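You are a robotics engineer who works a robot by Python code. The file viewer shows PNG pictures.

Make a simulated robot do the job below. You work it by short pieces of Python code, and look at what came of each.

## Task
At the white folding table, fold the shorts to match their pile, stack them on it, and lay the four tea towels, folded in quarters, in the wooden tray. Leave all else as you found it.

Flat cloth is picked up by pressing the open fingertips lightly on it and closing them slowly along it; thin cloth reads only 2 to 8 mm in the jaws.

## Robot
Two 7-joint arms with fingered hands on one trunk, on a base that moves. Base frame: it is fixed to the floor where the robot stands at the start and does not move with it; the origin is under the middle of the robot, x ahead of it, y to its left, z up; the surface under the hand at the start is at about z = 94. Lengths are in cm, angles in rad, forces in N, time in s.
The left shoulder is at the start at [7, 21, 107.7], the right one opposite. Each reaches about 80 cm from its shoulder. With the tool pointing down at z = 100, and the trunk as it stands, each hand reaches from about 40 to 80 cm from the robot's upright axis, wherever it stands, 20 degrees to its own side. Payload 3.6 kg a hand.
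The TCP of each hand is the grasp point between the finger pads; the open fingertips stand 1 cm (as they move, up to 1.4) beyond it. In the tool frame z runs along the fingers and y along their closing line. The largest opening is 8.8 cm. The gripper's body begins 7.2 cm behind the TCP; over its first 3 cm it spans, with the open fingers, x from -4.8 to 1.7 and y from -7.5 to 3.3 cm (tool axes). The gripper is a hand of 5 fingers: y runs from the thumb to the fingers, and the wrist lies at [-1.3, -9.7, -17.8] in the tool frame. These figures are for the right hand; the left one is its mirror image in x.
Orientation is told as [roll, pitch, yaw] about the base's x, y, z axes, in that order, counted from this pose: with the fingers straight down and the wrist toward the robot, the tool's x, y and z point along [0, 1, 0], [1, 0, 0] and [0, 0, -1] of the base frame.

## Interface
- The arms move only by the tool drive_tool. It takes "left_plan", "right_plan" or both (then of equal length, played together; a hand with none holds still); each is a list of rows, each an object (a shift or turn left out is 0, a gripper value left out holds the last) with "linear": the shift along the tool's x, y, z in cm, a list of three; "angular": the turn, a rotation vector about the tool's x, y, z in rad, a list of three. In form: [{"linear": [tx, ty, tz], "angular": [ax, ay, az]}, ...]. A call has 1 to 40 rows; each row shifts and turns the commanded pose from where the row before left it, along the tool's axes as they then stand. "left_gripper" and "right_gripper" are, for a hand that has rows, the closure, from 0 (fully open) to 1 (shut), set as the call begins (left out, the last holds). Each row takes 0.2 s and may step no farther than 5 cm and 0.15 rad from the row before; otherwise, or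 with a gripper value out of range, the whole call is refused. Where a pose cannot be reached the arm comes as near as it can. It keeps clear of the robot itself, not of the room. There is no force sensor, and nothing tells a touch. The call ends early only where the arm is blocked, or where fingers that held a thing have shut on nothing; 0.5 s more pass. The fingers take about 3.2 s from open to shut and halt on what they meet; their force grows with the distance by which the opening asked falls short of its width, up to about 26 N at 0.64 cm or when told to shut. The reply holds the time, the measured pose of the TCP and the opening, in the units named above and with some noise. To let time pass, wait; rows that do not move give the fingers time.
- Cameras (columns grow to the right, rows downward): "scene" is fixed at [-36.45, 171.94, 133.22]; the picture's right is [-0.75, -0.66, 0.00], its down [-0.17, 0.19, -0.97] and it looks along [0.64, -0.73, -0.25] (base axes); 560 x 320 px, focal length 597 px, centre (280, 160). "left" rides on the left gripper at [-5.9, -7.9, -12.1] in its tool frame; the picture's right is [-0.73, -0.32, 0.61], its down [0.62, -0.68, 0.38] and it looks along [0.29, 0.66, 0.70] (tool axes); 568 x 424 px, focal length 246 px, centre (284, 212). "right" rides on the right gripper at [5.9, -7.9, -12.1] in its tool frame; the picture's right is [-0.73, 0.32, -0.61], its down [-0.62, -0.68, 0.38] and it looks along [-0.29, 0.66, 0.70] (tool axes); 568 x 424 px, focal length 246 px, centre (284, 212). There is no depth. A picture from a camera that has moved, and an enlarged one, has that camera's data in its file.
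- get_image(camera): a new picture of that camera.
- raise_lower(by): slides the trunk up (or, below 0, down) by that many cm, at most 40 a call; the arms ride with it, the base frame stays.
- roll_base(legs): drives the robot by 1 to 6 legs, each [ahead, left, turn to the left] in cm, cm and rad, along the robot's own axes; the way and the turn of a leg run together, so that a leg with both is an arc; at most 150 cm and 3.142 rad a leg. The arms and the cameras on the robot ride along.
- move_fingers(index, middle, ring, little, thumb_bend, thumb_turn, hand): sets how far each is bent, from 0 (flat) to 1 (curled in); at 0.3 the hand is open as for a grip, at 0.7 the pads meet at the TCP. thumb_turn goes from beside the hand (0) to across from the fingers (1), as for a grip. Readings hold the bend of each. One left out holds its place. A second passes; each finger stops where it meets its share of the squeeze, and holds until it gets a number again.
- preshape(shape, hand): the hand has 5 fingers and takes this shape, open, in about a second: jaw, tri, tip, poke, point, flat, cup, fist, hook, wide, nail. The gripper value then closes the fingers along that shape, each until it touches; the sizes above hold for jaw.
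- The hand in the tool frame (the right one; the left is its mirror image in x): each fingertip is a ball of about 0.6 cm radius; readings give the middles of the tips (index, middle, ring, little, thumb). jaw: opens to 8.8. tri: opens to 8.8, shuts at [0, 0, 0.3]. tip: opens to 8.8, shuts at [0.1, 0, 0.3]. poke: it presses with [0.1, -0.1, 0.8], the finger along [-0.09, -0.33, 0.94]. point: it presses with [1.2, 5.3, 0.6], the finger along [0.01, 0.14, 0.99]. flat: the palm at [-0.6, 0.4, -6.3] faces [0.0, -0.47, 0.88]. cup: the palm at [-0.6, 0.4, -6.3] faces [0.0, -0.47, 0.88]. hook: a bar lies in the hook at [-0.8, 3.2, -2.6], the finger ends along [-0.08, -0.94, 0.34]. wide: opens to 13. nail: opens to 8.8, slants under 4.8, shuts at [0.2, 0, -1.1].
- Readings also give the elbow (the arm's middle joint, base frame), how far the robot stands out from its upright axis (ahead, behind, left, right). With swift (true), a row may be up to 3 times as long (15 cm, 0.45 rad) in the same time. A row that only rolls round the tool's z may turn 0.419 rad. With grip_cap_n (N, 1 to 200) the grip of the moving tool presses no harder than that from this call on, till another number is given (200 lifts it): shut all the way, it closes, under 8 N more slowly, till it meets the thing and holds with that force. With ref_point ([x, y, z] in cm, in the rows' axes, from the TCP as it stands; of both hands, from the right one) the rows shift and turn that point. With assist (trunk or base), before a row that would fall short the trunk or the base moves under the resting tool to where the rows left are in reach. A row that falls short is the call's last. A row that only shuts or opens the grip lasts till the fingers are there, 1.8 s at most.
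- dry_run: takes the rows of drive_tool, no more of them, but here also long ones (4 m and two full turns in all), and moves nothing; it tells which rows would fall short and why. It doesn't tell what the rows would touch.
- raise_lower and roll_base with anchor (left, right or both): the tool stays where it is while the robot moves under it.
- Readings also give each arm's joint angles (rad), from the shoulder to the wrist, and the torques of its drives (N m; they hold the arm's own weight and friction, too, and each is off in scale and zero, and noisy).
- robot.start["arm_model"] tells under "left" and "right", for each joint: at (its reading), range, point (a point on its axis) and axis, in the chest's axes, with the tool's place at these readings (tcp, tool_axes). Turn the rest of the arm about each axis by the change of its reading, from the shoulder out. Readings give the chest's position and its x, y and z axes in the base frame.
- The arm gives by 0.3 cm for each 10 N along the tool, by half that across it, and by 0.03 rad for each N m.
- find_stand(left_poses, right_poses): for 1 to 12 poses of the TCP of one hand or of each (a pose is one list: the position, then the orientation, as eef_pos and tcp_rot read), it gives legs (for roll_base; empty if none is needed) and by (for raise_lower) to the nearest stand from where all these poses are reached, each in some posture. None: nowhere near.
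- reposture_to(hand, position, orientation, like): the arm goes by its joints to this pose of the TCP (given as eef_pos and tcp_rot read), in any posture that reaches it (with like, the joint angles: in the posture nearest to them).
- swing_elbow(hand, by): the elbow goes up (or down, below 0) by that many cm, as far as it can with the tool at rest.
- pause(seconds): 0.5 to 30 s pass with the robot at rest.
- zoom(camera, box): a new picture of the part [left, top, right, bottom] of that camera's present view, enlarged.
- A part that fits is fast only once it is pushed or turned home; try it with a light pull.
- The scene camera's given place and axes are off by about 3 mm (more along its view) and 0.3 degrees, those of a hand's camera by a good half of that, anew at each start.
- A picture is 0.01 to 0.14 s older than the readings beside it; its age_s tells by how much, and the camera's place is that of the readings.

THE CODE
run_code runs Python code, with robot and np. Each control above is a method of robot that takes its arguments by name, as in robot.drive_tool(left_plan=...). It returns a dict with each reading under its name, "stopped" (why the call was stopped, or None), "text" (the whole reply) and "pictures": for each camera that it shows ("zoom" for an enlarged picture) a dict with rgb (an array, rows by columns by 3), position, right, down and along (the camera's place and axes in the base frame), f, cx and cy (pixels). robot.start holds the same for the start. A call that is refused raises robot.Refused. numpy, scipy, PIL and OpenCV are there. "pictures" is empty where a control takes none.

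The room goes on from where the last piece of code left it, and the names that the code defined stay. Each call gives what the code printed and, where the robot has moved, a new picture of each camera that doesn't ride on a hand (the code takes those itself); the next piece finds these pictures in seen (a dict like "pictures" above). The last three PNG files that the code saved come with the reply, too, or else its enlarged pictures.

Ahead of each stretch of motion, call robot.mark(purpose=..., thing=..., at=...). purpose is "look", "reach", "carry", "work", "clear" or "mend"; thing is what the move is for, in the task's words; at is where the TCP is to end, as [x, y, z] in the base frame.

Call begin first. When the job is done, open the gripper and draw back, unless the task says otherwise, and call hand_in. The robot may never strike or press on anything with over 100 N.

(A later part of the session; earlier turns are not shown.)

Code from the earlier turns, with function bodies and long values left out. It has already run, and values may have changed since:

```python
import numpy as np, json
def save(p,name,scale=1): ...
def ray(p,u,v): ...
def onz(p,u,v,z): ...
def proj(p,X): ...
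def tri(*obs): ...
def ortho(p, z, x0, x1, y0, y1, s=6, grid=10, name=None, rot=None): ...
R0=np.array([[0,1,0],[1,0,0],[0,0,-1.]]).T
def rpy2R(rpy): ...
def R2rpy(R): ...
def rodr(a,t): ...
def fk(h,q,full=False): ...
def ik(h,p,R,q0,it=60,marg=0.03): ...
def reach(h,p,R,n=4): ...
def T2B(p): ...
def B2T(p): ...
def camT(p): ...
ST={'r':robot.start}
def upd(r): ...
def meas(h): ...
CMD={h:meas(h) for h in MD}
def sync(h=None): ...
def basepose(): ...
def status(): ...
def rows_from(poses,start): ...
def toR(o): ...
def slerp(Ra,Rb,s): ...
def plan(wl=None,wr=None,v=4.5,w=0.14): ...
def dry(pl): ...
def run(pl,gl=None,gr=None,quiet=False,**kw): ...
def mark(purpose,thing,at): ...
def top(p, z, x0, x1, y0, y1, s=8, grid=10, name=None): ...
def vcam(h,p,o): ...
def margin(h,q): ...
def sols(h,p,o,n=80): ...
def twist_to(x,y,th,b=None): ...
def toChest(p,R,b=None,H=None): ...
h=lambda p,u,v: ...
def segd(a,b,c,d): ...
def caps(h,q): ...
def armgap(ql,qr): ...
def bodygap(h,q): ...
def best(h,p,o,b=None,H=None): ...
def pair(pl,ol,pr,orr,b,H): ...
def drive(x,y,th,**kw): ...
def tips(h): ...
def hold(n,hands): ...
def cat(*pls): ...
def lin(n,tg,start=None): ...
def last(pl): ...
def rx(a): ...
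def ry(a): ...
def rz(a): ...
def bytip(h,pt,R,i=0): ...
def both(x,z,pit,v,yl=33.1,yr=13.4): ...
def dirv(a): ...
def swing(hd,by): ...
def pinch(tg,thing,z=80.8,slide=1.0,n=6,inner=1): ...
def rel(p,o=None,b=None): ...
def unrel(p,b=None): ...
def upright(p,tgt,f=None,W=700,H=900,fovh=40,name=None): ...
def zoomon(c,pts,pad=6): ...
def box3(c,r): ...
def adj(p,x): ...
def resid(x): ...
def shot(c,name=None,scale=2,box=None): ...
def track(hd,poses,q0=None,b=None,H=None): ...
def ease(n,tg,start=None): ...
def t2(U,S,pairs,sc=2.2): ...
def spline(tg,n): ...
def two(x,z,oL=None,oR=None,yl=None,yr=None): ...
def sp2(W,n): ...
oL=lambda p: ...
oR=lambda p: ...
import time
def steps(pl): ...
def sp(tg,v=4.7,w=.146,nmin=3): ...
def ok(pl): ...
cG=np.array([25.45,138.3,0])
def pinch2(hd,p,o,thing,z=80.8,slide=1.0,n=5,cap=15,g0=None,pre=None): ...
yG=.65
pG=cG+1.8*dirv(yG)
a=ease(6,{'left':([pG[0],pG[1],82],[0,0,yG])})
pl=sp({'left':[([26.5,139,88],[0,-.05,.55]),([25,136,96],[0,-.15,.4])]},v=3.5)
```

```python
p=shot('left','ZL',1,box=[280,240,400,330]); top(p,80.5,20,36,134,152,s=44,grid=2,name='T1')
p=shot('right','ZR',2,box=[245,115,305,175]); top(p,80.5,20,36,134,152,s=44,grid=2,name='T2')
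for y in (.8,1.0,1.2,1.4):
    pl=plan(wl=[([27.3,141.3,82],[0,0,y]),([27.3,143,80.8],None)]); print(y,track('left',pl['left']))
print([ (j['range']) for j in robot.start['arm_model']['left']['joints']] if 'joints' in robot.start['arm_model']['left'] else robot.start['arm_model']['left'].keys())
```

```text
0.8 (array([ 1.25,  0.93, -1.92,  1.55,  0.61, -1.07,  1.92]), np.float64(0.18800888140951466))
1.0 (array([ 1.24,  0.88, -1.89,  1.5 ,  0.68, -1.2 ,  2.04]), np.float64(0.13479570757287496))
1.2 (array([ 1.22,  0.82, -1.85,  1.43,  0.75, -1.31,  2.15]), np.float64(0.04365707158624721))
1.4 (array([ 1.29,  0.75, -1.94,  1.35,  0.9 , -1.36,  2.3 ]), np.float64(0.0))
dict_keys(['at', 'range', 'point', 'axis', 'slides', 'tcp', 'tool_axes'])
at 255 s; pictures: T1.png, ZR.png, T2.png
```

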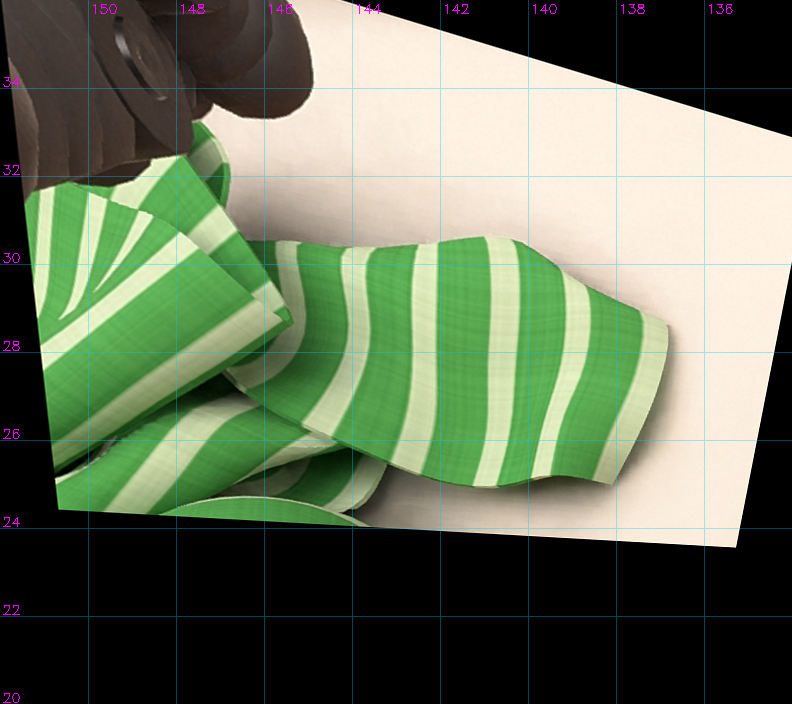

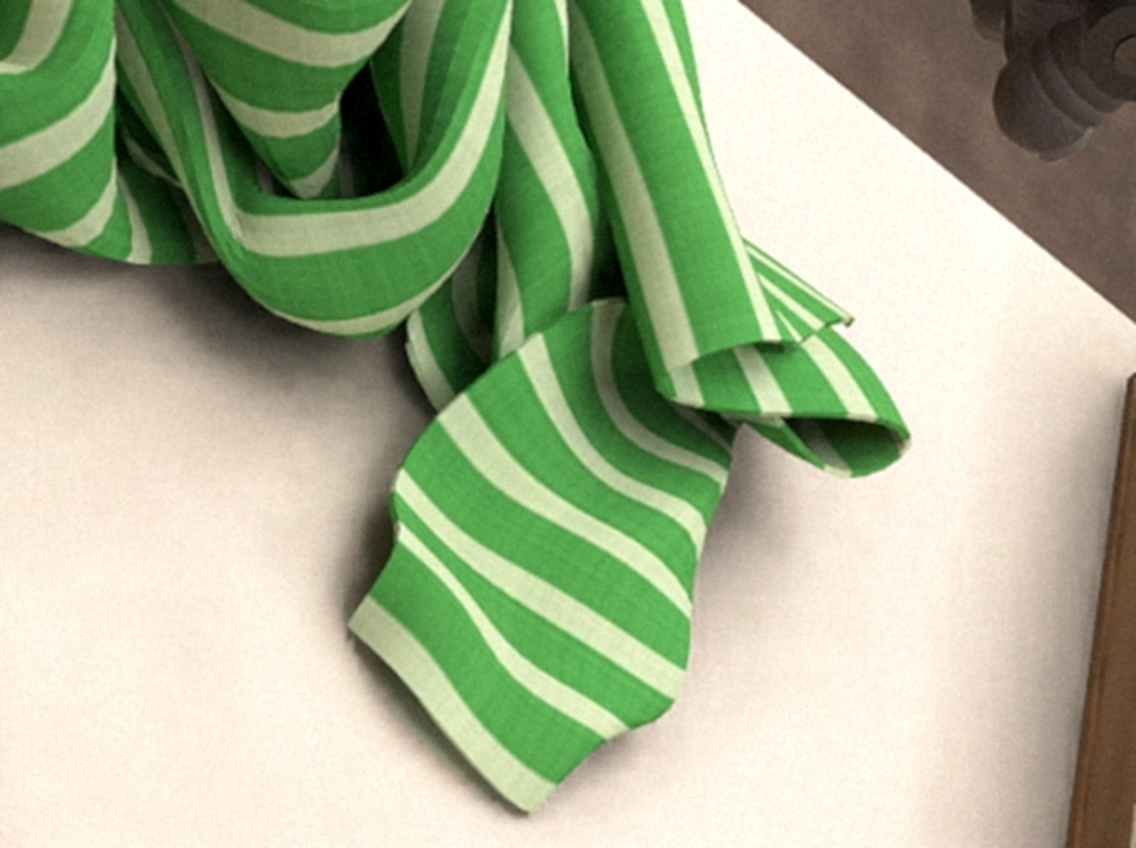

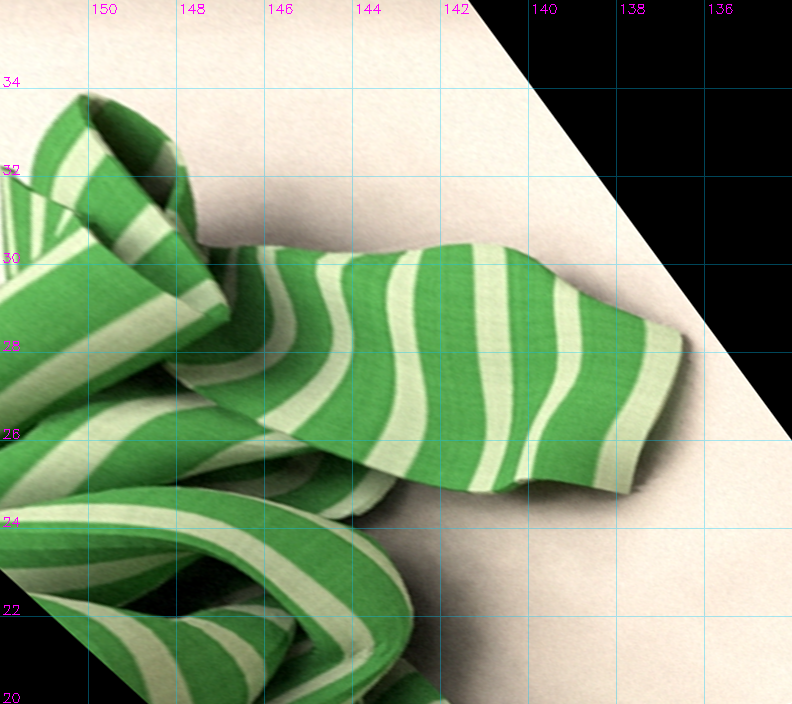

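```python
yG=1.1; pG=np.array([25.6,138.6,0])+2.65*dirv(yG)
a=sp({'left':[([26.2,139.5,89],[0,-.05,.85]),([pG[0],pG[1],82.6],[0,0,yG])]},v=3,nmin=8)
if ok(cat(a,lin(1,{'left':([pG[0]+.7,pG[1]+1.4,80.9],None)},last(a)))):
    if pinch2('left',pG,[0,0,yG],'tea towel',z=80.88,slide=1.5,n=7,cap=200,g0=.55,pre=a):
        shot('left','ZL',2,box=[240,170,400,330])
        shot('right','ZR',2,box=[230,120,320,190]); print(tips('left').round(2))
```

```text
9 rows: every row is in reach
left fingertips at the last pose, as now bent (base frame): [[161.1, 99.8, 80.6], [161.7, 101.4, 80.7], [162.2, 102.7, 80.9], [162.7, 103.9, 81.9], [161.7, 100.6, 81.0]]
t 257.4 stopped None base [-26.3  106.21   0.  ] H 122.85 out [57.0, 27.0, 49.0, 43.0]
  left [ 26.8  140.92  81.24] [-0.   -0.01  1.1 ] w 3.95 err [ 0.   -0.04  0.36] q [ 1.29  0.82 -1.94  1.52  0.73 -1.3   2.18] elb [  2.13 147.99 115.4 ]
  right [ 19.45 106.34 103.  ] [ 0.   -0.    1.35] w 2.87 err [-0.05 -0.1   0.02] q [ 1.79  0.59 -1.9   1.91  1.75 -0.67 -0.13] elb [  7.04  70.4  127.8 ]
t 259.9 stopped None base [-26.3  106.21   0.  ] H 122.84 out [57.0, 27.0, 49.0, 43.0]
  left [ 27.41 142.19  81.24] [-0.   0.   1.1] w 0.0 err [-0.08 -0.11  0.36] q [ 1.28  0.83 -1.93  1.48  0.74 -1.26  2.13] elb [  1.96 148.13 115.5 ]
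  right [ 19.39 106.3  103.02] [ 0.   -0.    1.35] w 2.87 err [-0.11 -0.14  0.04] q [ 1.79  0.59 -1.9   1.9   1.76 -0.67 -0.13] elb [  7.04  70.4  127.8 ]
[[ 27.94 142.12  81.02]
 [ 26.96 143.01  80.98]
 [ 25.28 142.99  81.25]
 [ 24.23 143.85  82.22]
 [ 27.1  141.8   80.96]]
at 261 s; pictures: scene, ZL.png, ZR.png
```

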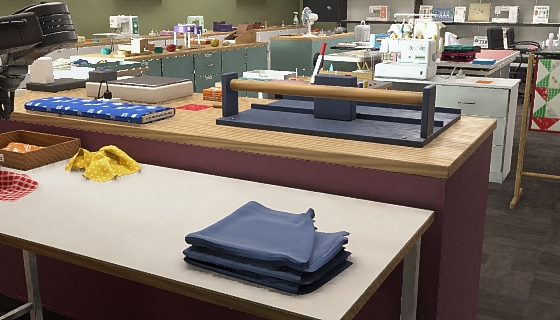

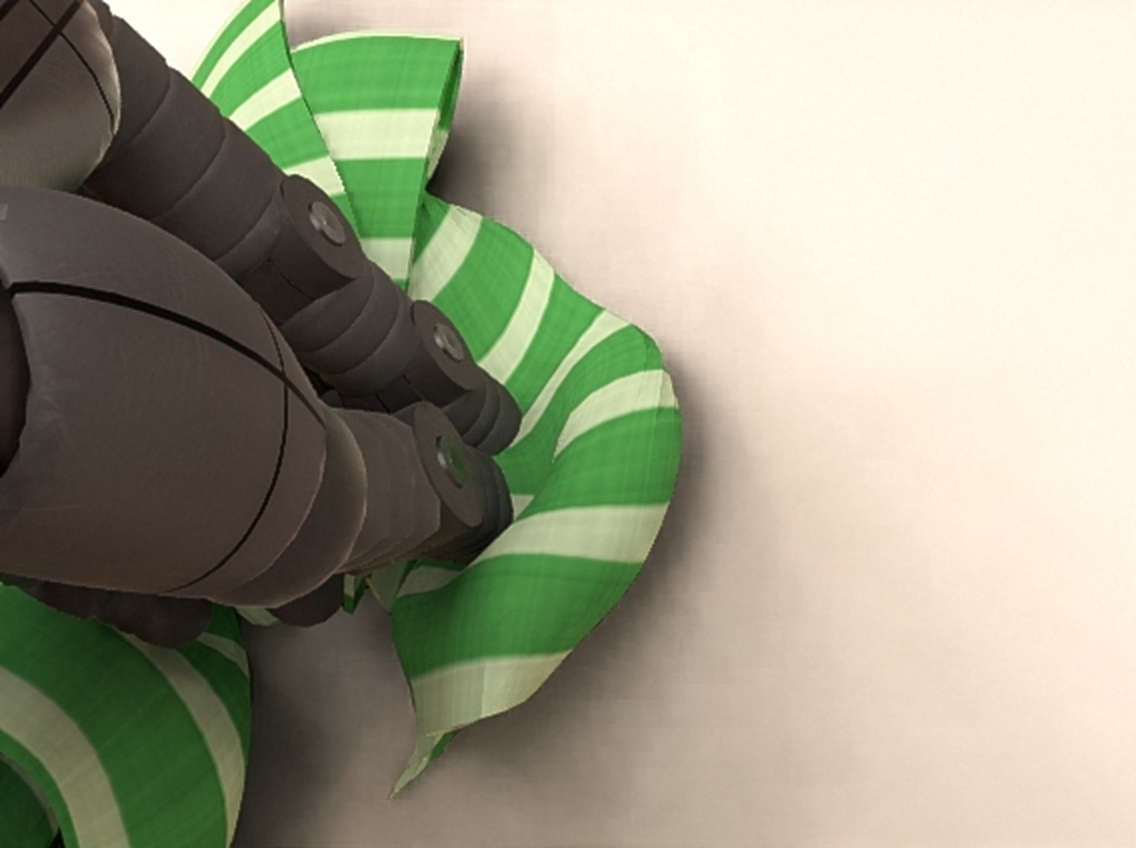

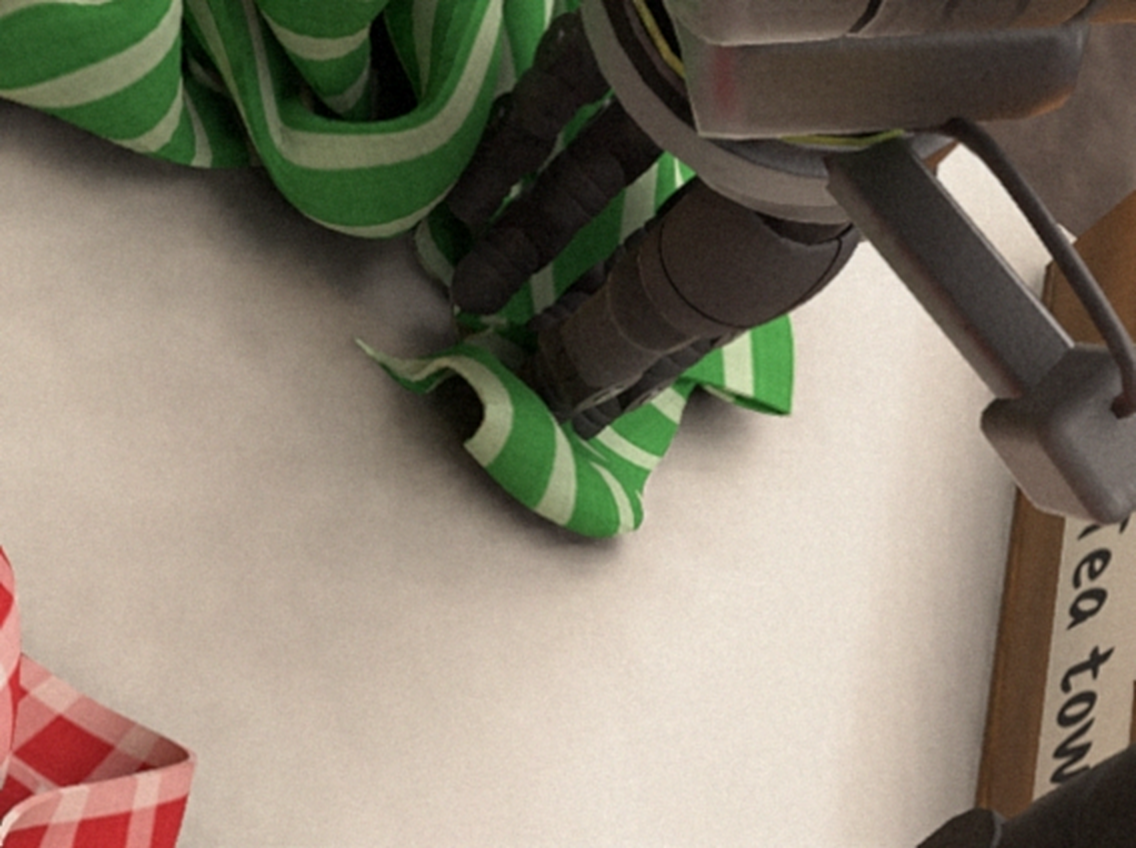

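```python
mark('carry','tea towel',[26,143,90])
pl=sp({'left':[([27,142.8,85],[0,-.02,1.0]),([26,143,90],[0,-.08,.8])]},v=2)
if ok(pl):
    run(pl)
    shot('left','ZL',2,box=[200,150,440,400])
    shot('right','ZR',2,box=[180,50,370,210]); print(tips('left').round(2))
```

```text
7 rows: every row is in reach
left fingertips at the last pose, as now bent (base frame): [[161.6, 101.6, 89.7], [162.6, 102.6, 89.8], [162.8, 104.2, 90.0], [163.5, 105.3, 91.0], [161.4, 102.4, 89.7]]
t 262.7 stopped None base [-26.3  106.21   0.  ] H 122.76 out [56.0, 27.0, 54.0, 43.0]
  left [ 25.88 142.92  90.02] [ 0.   -0.08  0.8 ] w 0.0 err [-0.12 -0.08  0.02] q [ 1.51  1.07 -2.    1.85  0.62 -1.27  1.93] elb [ -2.61 153.01 120.5 ]
  right [ 19.49 106.42 102.97] [ 0.   -0.    1.35] w 2.87 err [-0.02 -0.03 -0.01] q [ 1.79  0.59 -1.9   1.91  1.76 -0.68 -0.13] elb [  7.04  70.4  127.7 ]
[[ 26.27 142.64  89.75]
 [ 25.64 143.85  89.81]
 [ 24.09 144.32  90.02]
 [ 23.29 145.39  91.02]
 [ 25.56 142.74  89.68]]
at 263 s; pictures: scene, ZL.png, ZR.png
```

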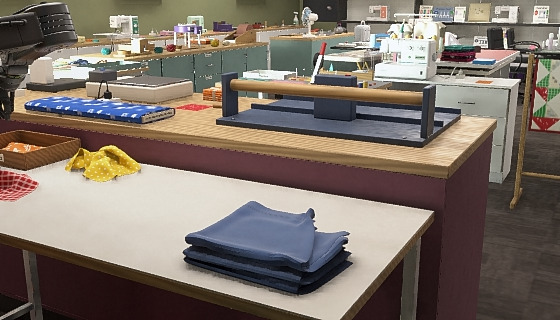

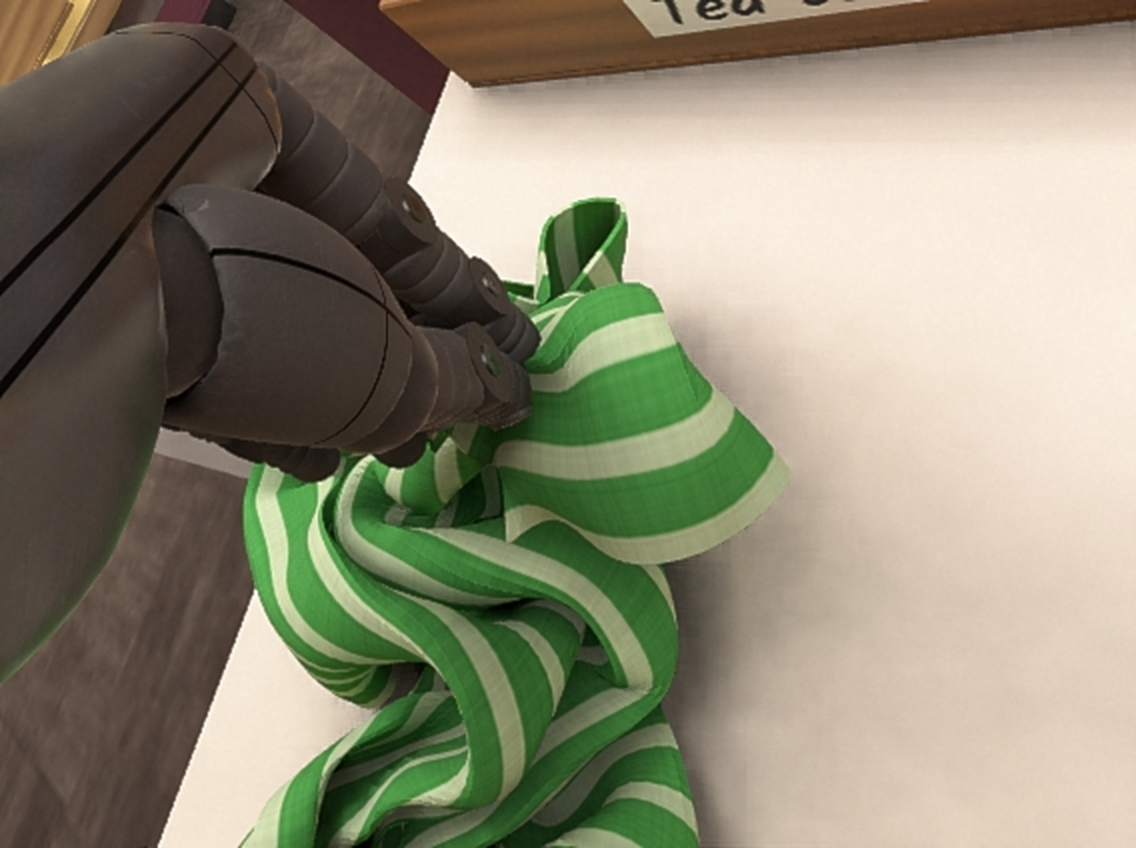

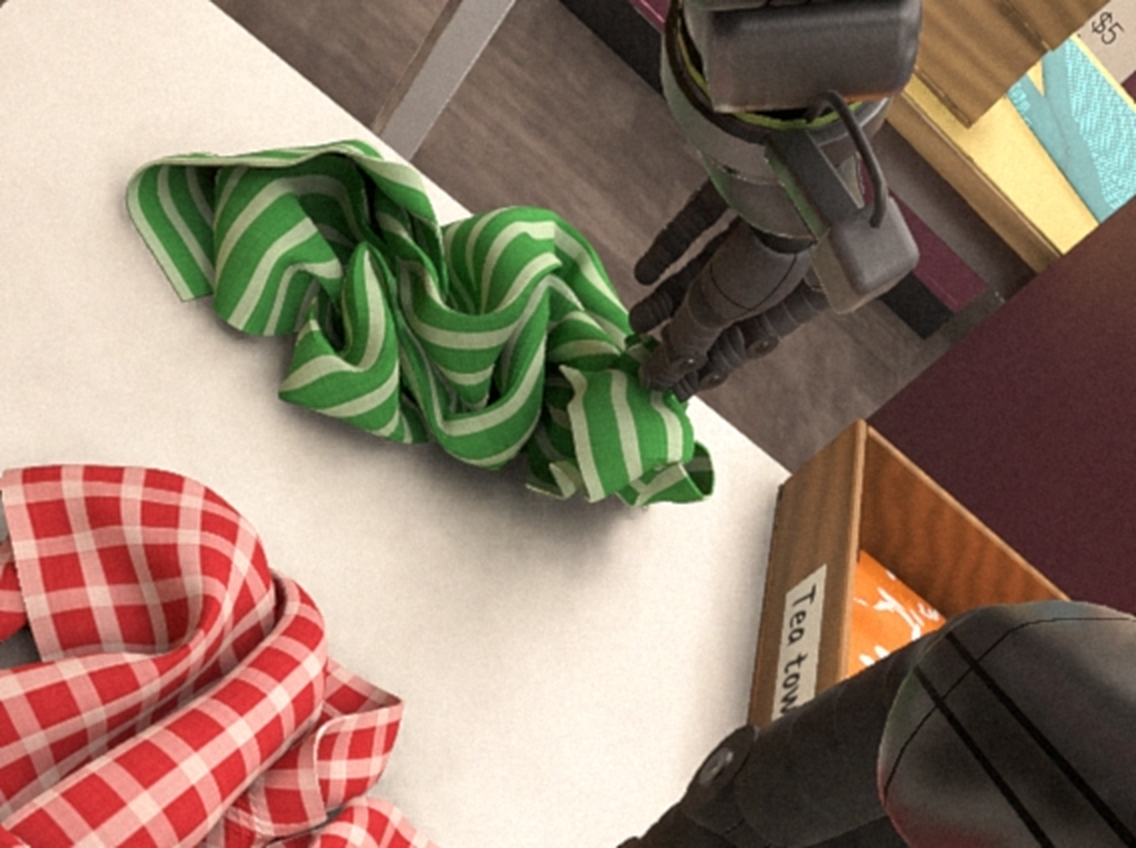

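```python
mark('carry','tea towel',[25,77,141])
upd(robot.raise_lower(by=10)); sync(); status()
RA=rpy2R([0,-.65,-.1]); RW=rz(.15)@rx(1.25)@R0
pL,oLr=rel([55,15,141],RA); pR,oRr=rel([54,-14,103],RW)
pl=sp({'left':[([26,142,116],[0,-.3,.45]),([27,136,133],[0,-.55,.1]),(pL,oLr)],
       'right':[([22,102,112],slerp(CMD['right'][1],oRr,.33)),([25,96,108],slerp(CMD['right'][1],oRr,.67)),(pR,oRr)]},v=4)
if ok(pl) and run(pl,gr=.45):
    shot('right','R1'); shot('left','L1')
```

```text
t 264.5 stopped None base [-26.3  106.21   0.  ] H 132.61 out [56.0, 27.0, 54.0, 43.0]
  left [ 25.92 142.93  99.98] [ 0.   -0.08  0.8 ] w 0.0 err [0. 0. 0.] q [ 1.52  1.07 -2.01  1.85  0.63 -1.27  1.93] elb [ -2.61 153.01 130.5 ]
  right [ 19.51 106.45 112.88] [ 0.   -0.    1.35] w 2.87 err [0. 0. 0.] q [ 1.8   0.59 -1.9   1.91  1.76 -0.67 -0.13] elb [  7.04  70.4  137.7 ]
19 rows: every row is in reach
left fingertips at the last pose, as now bent (base frame): [[140.6, 94.8, 140.8], [141.9, 94.6, 141.1], [143.3, 95.5, 140.9], [144.6, 96.1, 141.8], [141.1, 95.2, 140.5]]
right fingertips at the last pose, as now bent (base frame): [[113.7, 88.1, 103.5], [113.3, 87.9, 102.1], [112.7, 87.5, 100.9], [111.4, 87.0, 100.0], [112.0, 91.8, 103.0]]
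t 269.9 stopped None base [-26.3  106.21   0.  ] H 132.75 out [60.0, 27.0, 50.0, 50.0]
  left [ 28.47 121.32 141.  ] [ 0.   -0.65 -0.1 ] w 0.0 err [-0.2   0.01  0.  ] q [ 2.13  0.94 -1.62  2.14  0.86 -1.2   1.28] elb [ -2.14 150.45 143.5 ]
  right [ 27.64  92.41 103.1 ] [ 1.25 -0.    0.15] w 4.76 err [-0.08  0.1   0.1 ] q [ 0.63  0.88 -0.99  1.46  2.54 -0.55 -0.28] elb [ -5.54  63.3  116.3 ]
at 271 s; pictures: scene, R1.png, L1.png
```

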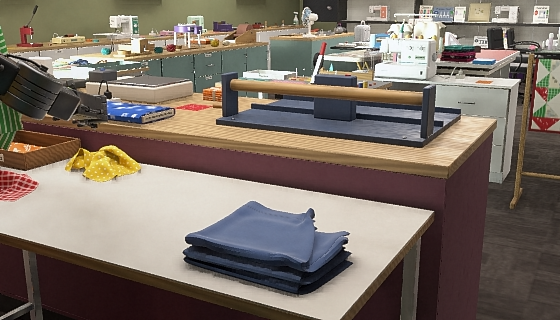

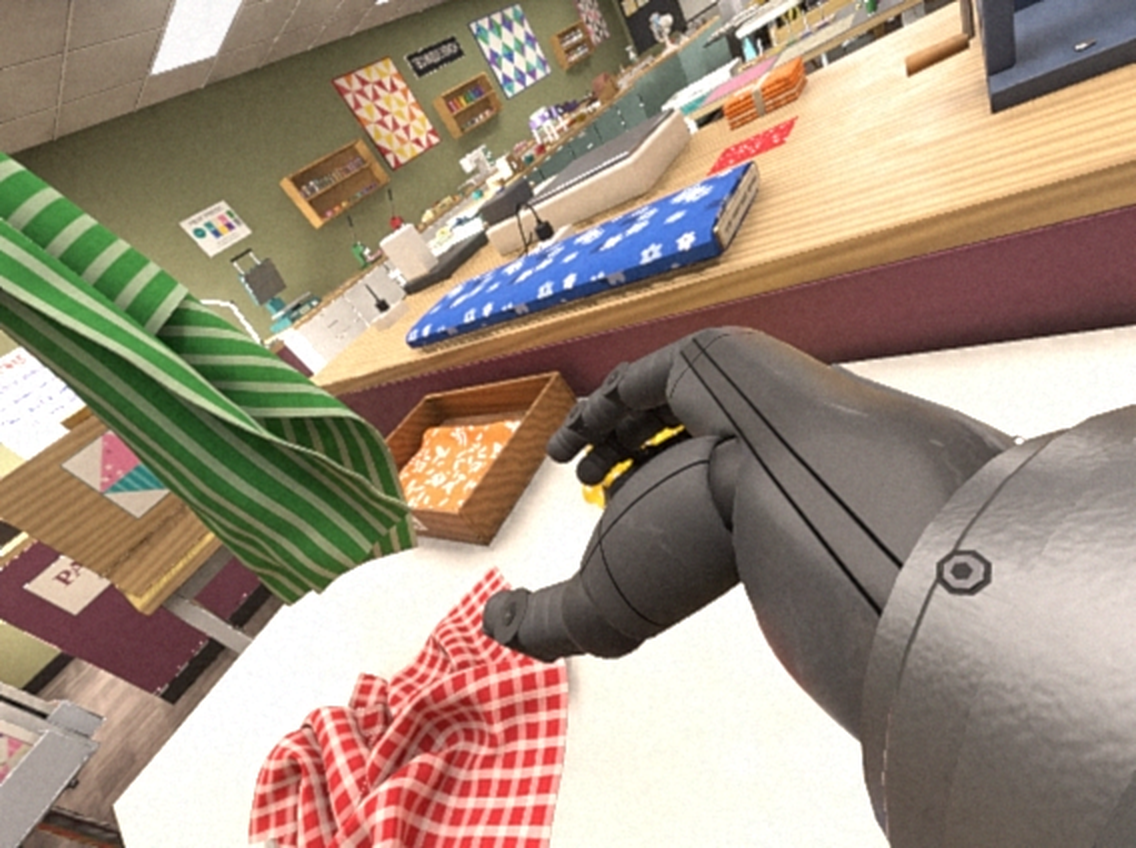

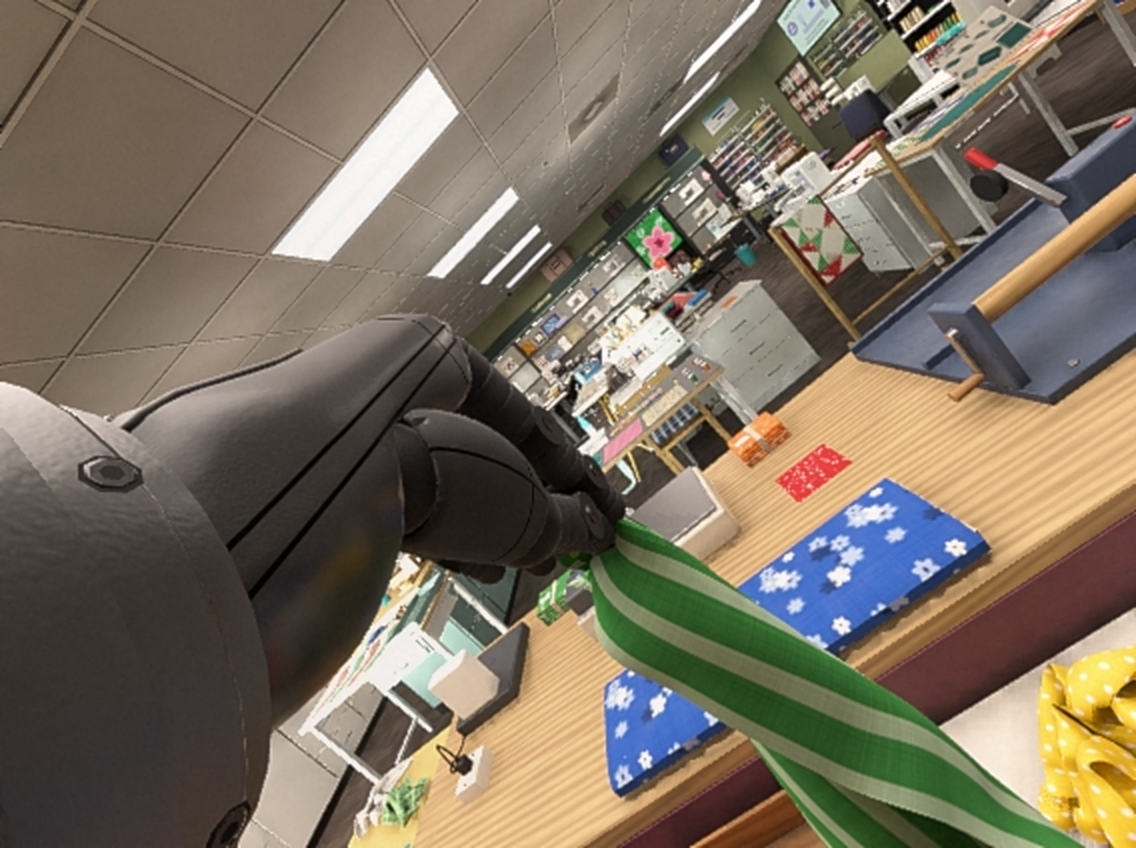

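```python
drive(-30,64,0)
time.sleep(2.5)
def look(hd,tgt,fov=34,box=(30,40,270,190)):
    p=shot(hd,'R1' if hd=='right' else 'L1')
    uv=proj(p,np.array([np.array(tgt,float)+[0,0,dz]+np.array([dx,dy,0]) for dz in (-fov/2,fov/2) for dx,dy in ((fov/3,0),(-fov/3,0),(0,fov/3),(0,-fov/3))]))
    bx=[max(0,uv[:,0].min()),max(0,uv[:,1].min()),min(568,uv[:,0].max()),min(424,uv[:,1].max())]
    try: z=shot(hd,box=[int(x) for x in bx])
    except Exception as e: z=p
    upright(z,tgt,fovh=fov,W=800,H=800,name='U1')
    shot('scene','S1',2.2,list(box))
look('right',[25,79,102],40,(0,0,280,200))
```

```text
t 276.3 stopped None base [-30.25  64.37   0.  ] H 132.75 out [60.0, 27.0, 51.0, 50.0]
  left [ 24.82  79.44 140.97] [ 0.   -0.65 -0.1 ] w 0.0 err [0. 0. 0.] q [ 2.13  0.94 -1.62  2.14  0.86 -1.2   1.28] elb [ -5.84 108.28 143.5 ]
  right [ 23.92  50.43 103.11] [ 1.25 -0.    0.15] w 4.76 err [0. 0. 0.] q [ 0.63  0.88 -0.99  1.46  2.54 -0.55 -0.28] elb [ -9.24  21.13 116.3 ]
at 280 s; pictures: scene, R1.png, U1.png, S1.png
```

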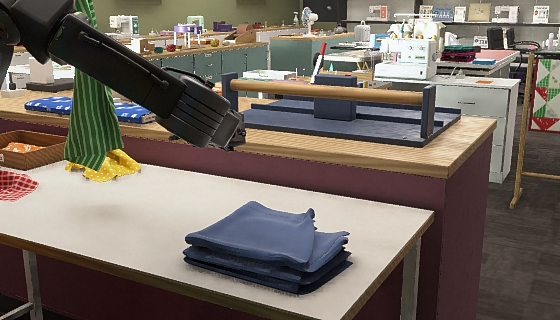

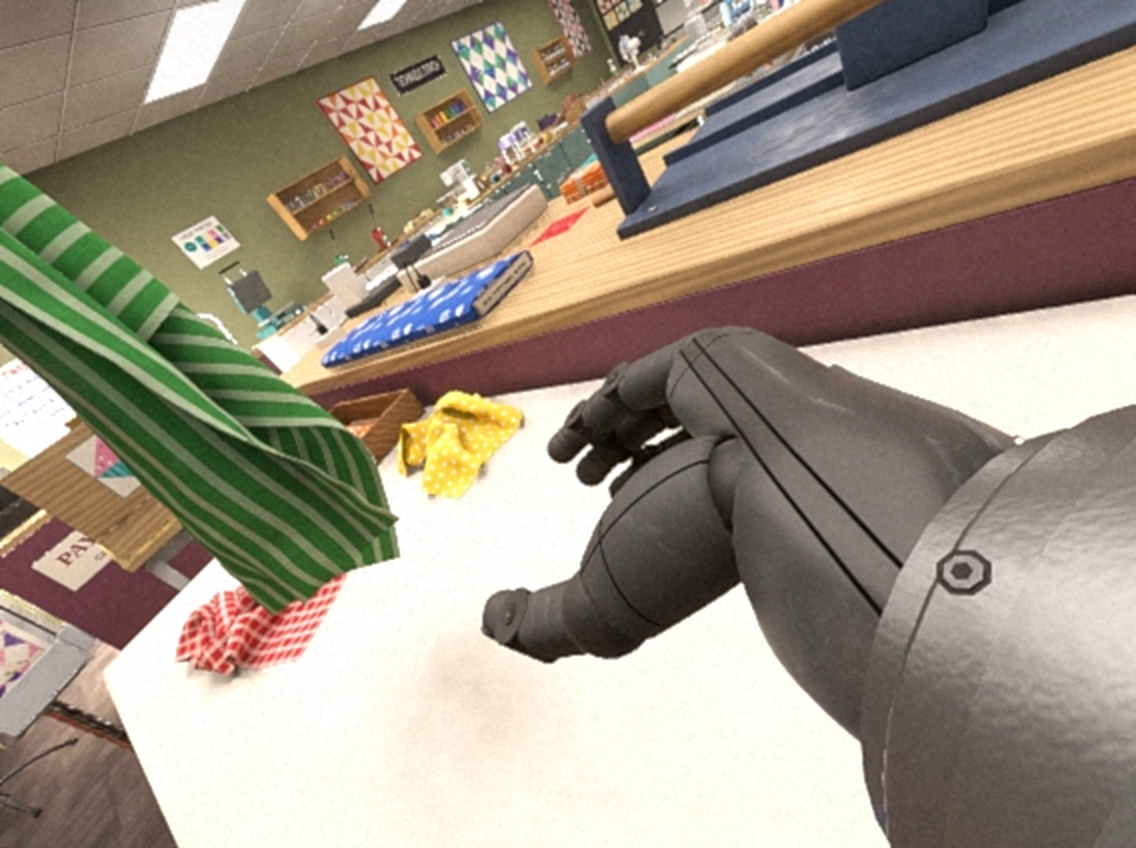

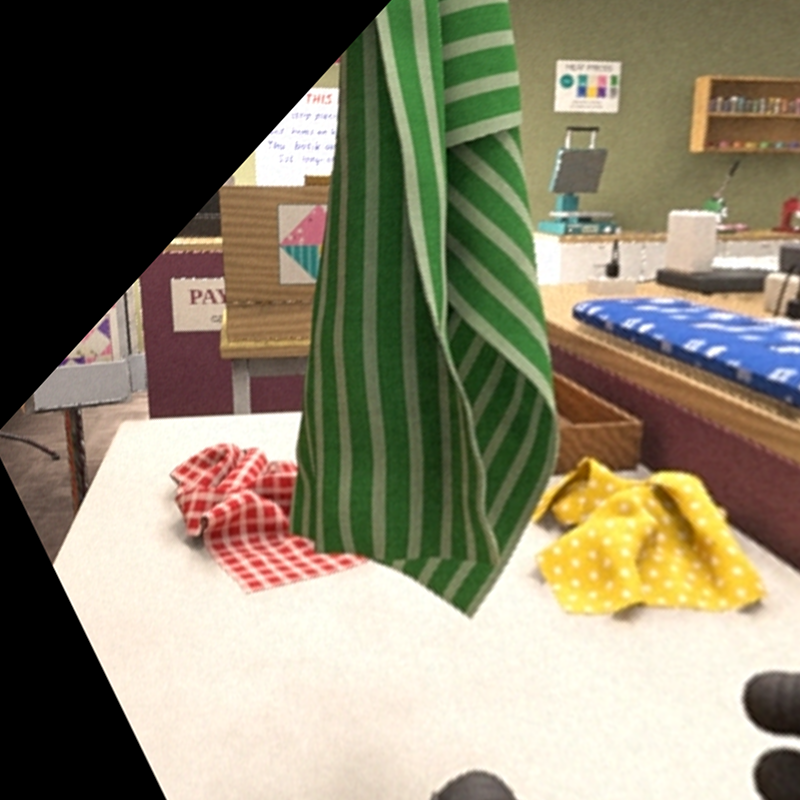

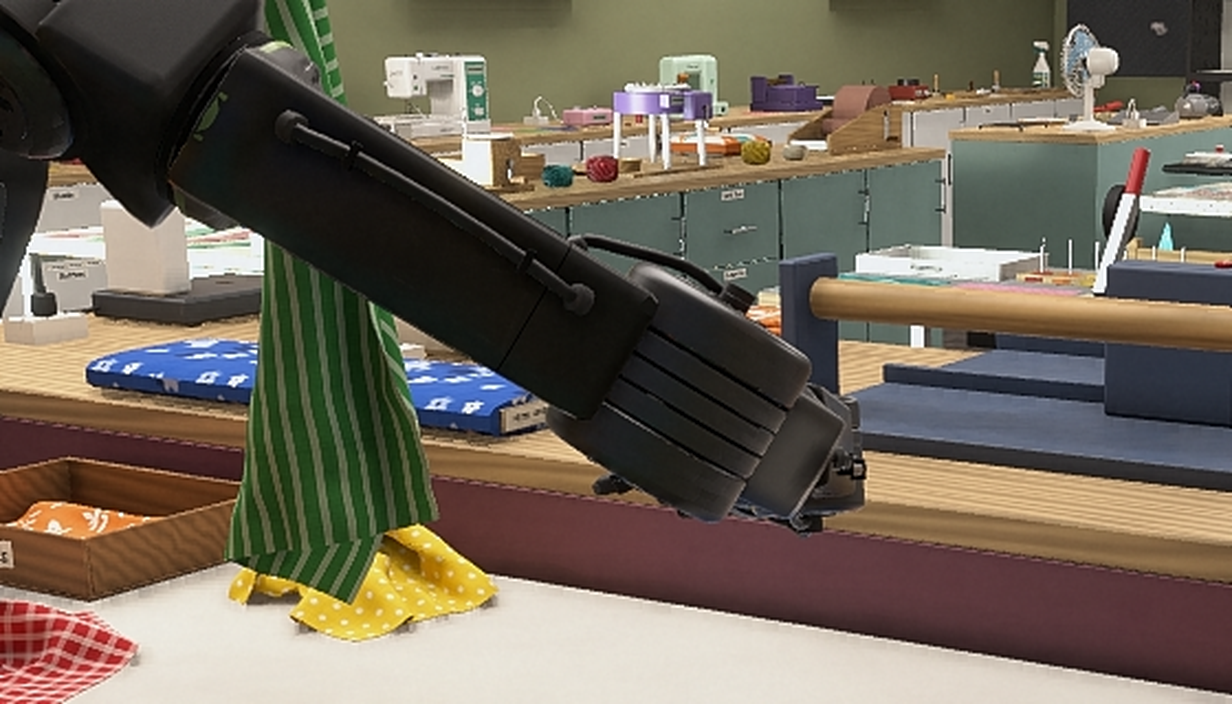

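```python
o_=t2('U1','S1',[('Ap',(498,563),(439,519)),('D',(472,618),(352,603)),('fold',(292,533),(227,556))],sc=2.2)
look('right',[25,79,95],20,(40,85,120,145))
```

```text
Ap [27.79 71.16 96.64] [0.07, 0.07] 45.2 22.1
D [29.89 82.58 87.88] [0.41, 0.41] 53.4 36.1
fold [19.59 84.1  93.69] [0.55, 0.55] 47.8 35.2
at 282 s; pictures: R1.png, U1.png, S1.png
```

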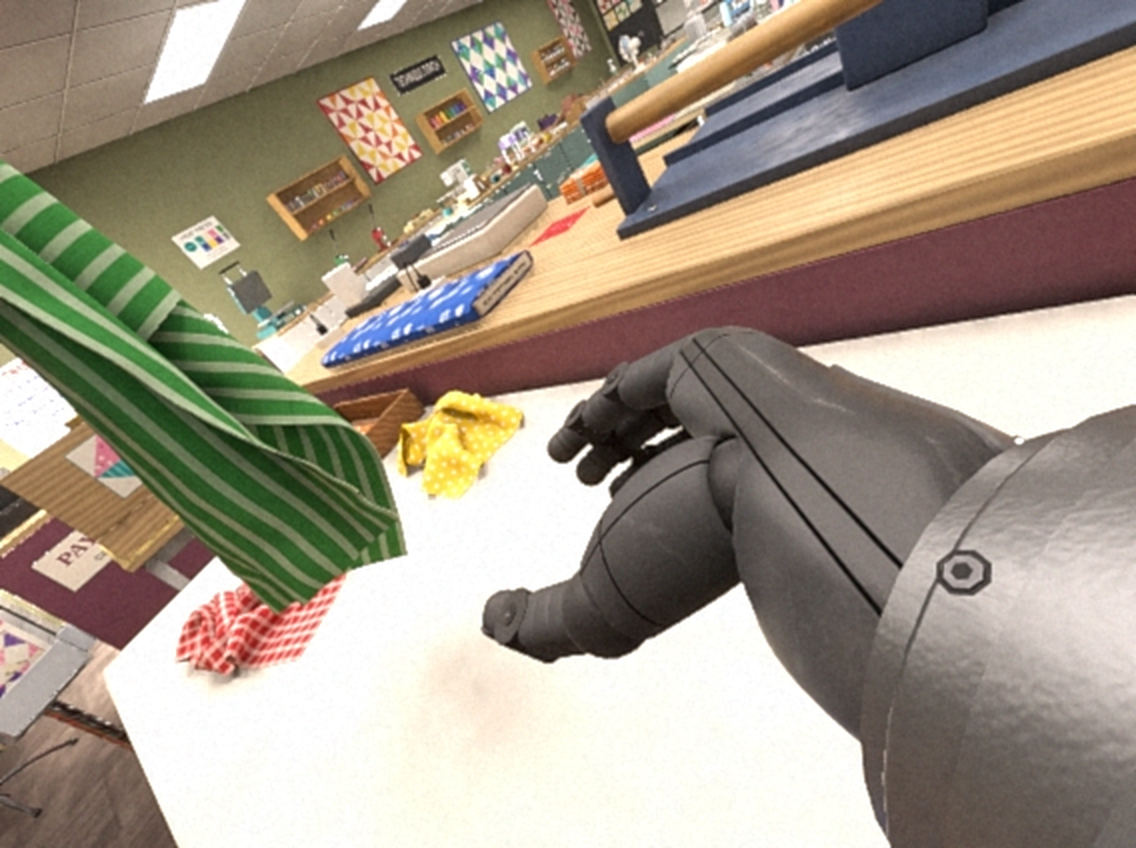

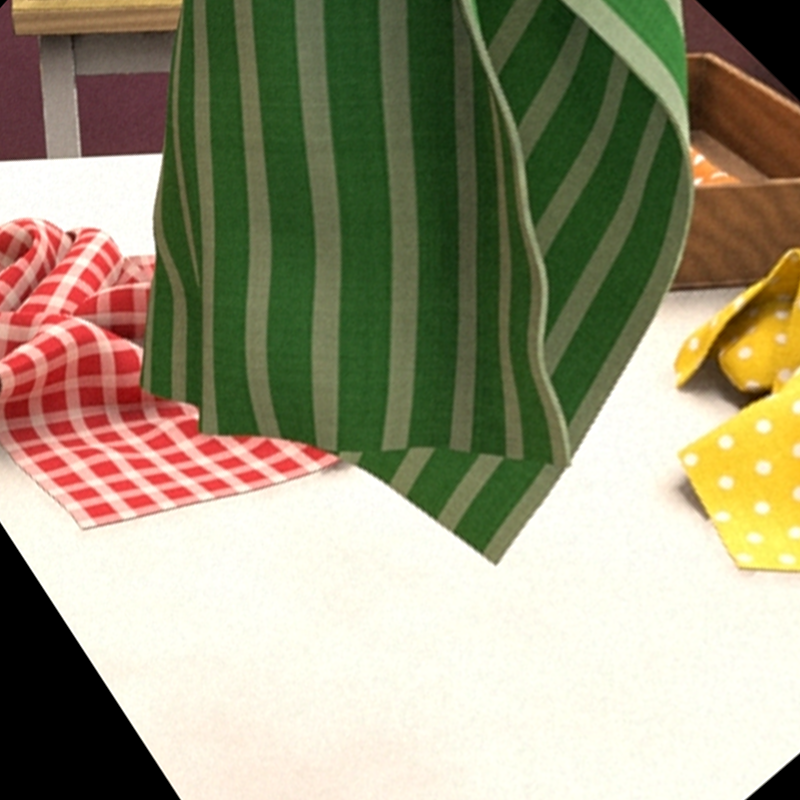

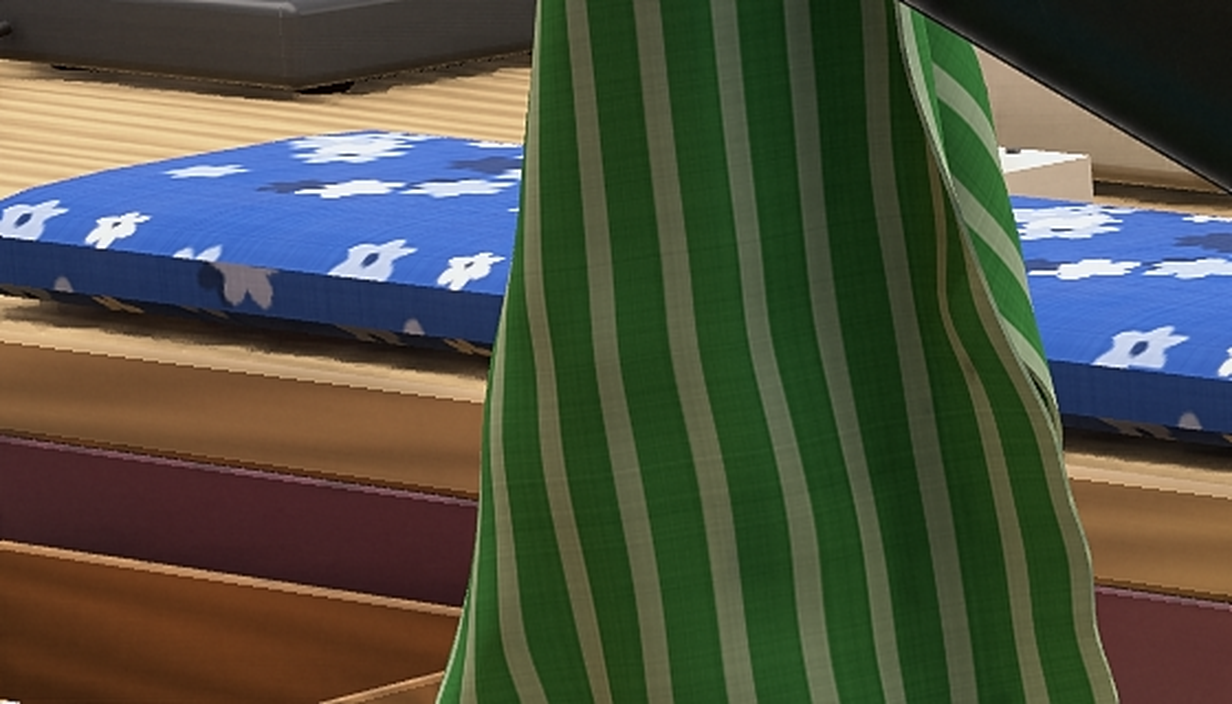

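```python
Ap=o_['Ap']; yaw=.22; u=np.array([-np.sin(yaw),np.cos(yaw),0]); Rr=rz(yaw)@rx(1.45)@R0
G=Ap+u*2.1+[0,0,1.7]
pl=sp({'right':[(G-Rr[:,2]*9,Rr),(G,Rr)]},v=3.2)
if ok(pl):
    mark('reach','tea towel',G); run(pl)
    shot('right','R1'); shot('scene','S1',2.2,[70,115,190,185])
```

```text
12 rows: every row is in reach
right fingertips at the last pose, as now bent (base frame): [[95.2, 83.4, 98.8], [95.0, 83.4, 97.4], [94.7, 83.1, 96.1], [93.7, 82.5, 94.9], [92.5, 88.9, 98.3]]
t 285.2 stopped None base [-30.25  64.35   0.  ] H 132.74 out [64.0, 27.0, 50.0, 31.0]
  left [ 24.8   79.24 141.01] [ 0.   -0.65 -0.1 ] w 0.0 err [-0.02 -0.2   0.04] q [ 2.13  0.94 -1.62  2.14  0.86 -1.2   1.28] elb [ -5.84 108.28 143.5 ]
  right [27.37 72.98 98.35] [ 1.46 -0.    0.22] w 4.76 err [ 0.04 -0.22  0.01] q [ 0.65  0.13 -0.85  0.85  2.37 -0.65 -0.42] elb [ -3.04  41.28 109.6 ]
at 285 s; pictures: scene, R1.png, S1.png
```

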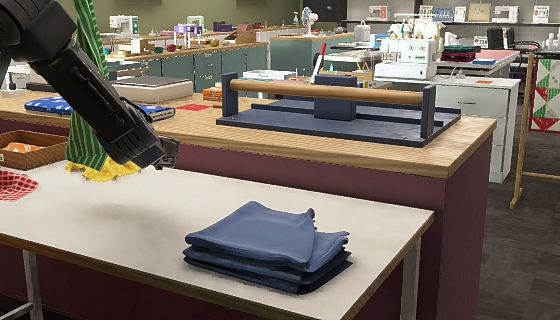

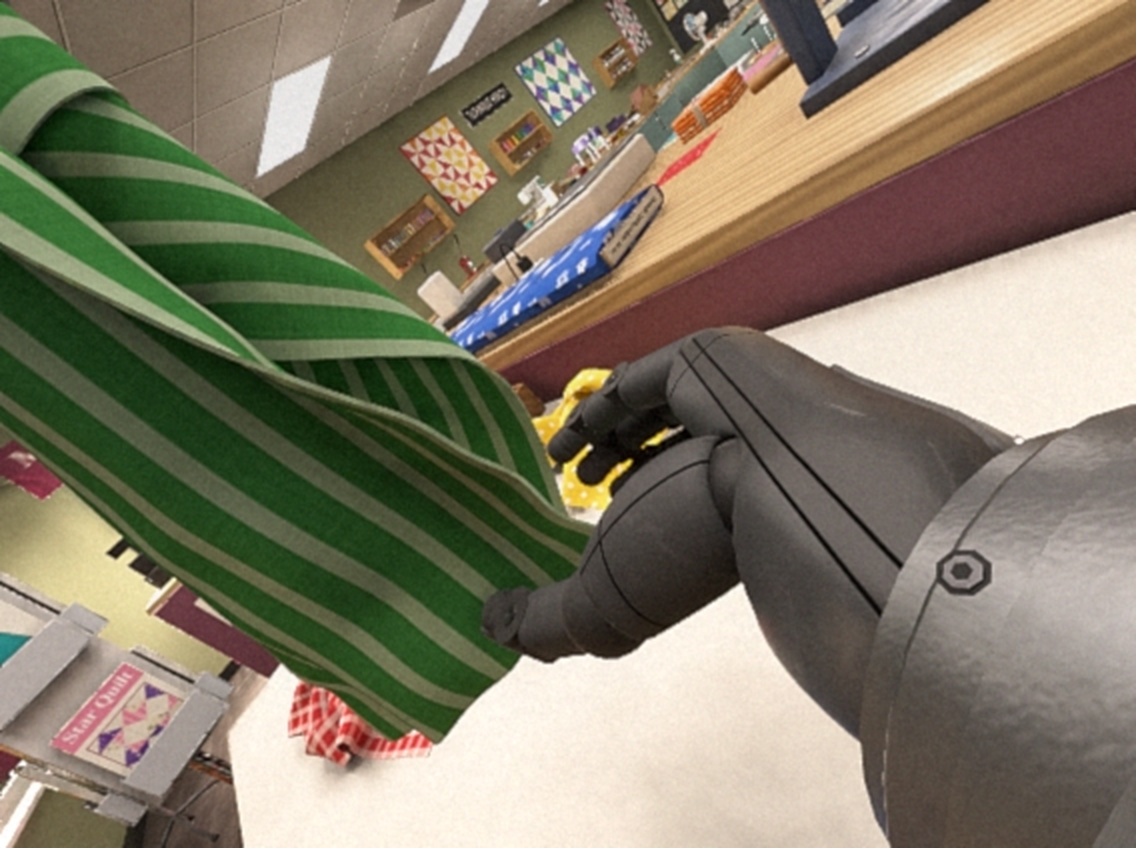

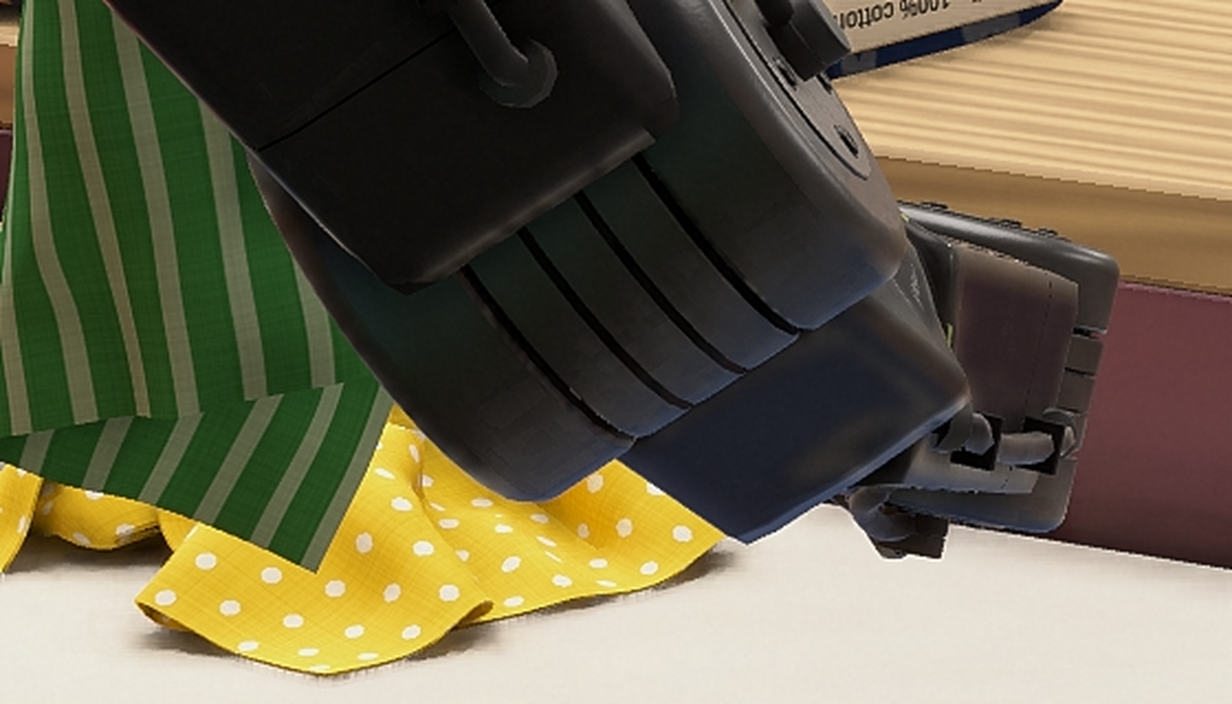

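```python
mark('work','tea towel',G); run(hold(9,['right']),gr=1,grip_cap_n=200)
shot('right','R2'); print(tips('right').round(2),ST['r']['right_fingertips'])
RAr=rpy2R([0,-.65,.1]); RLg=rz(-.2)@rx(-1.4)@R0
l0,r0=CMD['left'][1],CMD['right'][1]
pl=sp({'left':[([25,86,131],slerp(l0,RLg,.25)),([24,88,119],slerp(l0,RLg,.5)),([24,81,107],slerp(l0,RLg,.78)),([25,67,100],RLg)],
       'right':[([26,59,106],slerp(r0,RAr,.25)),([25,50,119],slerp(r0,RAr,.5)),([25,50,132],slerp(r0,RAr,.78)),([25,54,141],RAr)]},v=4.5)
print([round(np.linalg.norm(a[0]-b_[0]),1) for a,b_ in zip(pl['left'],pl['right'])]); print(ok(pl))
print(track('left',pl['left']),track('right',pl['right']))
```

```text
t 289.3 stopped None base [-30.25  64.35   0.  ] H 132.74 out [63.0, 27.0, 50.0, 31.0]
  left [ 24.8   79.23 141.01] [ 0.   -0.65 -0.1 ] w 0.0 err [-0.02 -0.21  0.04] q [ 2.13  0.94 -1.62  2.14  0.86 -1.2   1.28] elb [ -5.84 108.28 143.5 ]
  right [27.36 72.97 98.35] [ 1.46 -0.    0.22] w 0.0 err [ 0.03 -0.23  0.01] q [ 0.65  0.13 -0.85  0.85  2.37 -0.65 -0.42] elb [ -3.04  41.28 109.6 ]
[[27.34 73.35 98.83]
 [27.34 73.25 97.43]
 [27.24 72.7  96.04]
 [27.71 71.55 94.9 ]
 [26.67 73.11 98.37]] [[0.52, 0.06, 0.31], [-0.88, 0.03, 0.38], [-2.32, -0.19, 0.03], [-3.6, 0.01, -1.06], [0.05, -0.65, 0.28]]
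[np.float64(42.0), np.float64(40.6), np.float64(39.3), np.float64(38.1), np.float64(37.2), np.float64(36.7), np.float64(36.7), np.float64(37.1), np.float64(37.7), np.float64(38.3), np.float64(38.8), np.float64(39.3), np.float64(39.8), np.float64(40.2), np.float64(40.6), np.float64(41.0), np.float64(41.7), np.float64(42.4), np.float64(43.0)]
19 rows: every row is in reach
left fingertips at the last pose, as now bent (base frame): [[86.7, 87.1, 100.5], [86.8, 86.4, 99.2], [87.4, 87.2, 97.8], [88.6, 87.0, 96.6], [86.7, 87.4, 99.7]]
right fingertips at the last pose, as now bent (base frame): [[74.8, 84.1, 140.8], [73.5, 83.6, 140.7], [72.0, 83.6, 140.8], [70.6, 83.7, 141.8], [74.1, 84.5, 140.4]]
True
(array([ 0.73,  0.57, -1.18,  1.21,  2.85, -0.53, -0.55]), np.float64(0.01199510467980236)) (None, -1)
at 289 s; pictures: scene, R2.png
```

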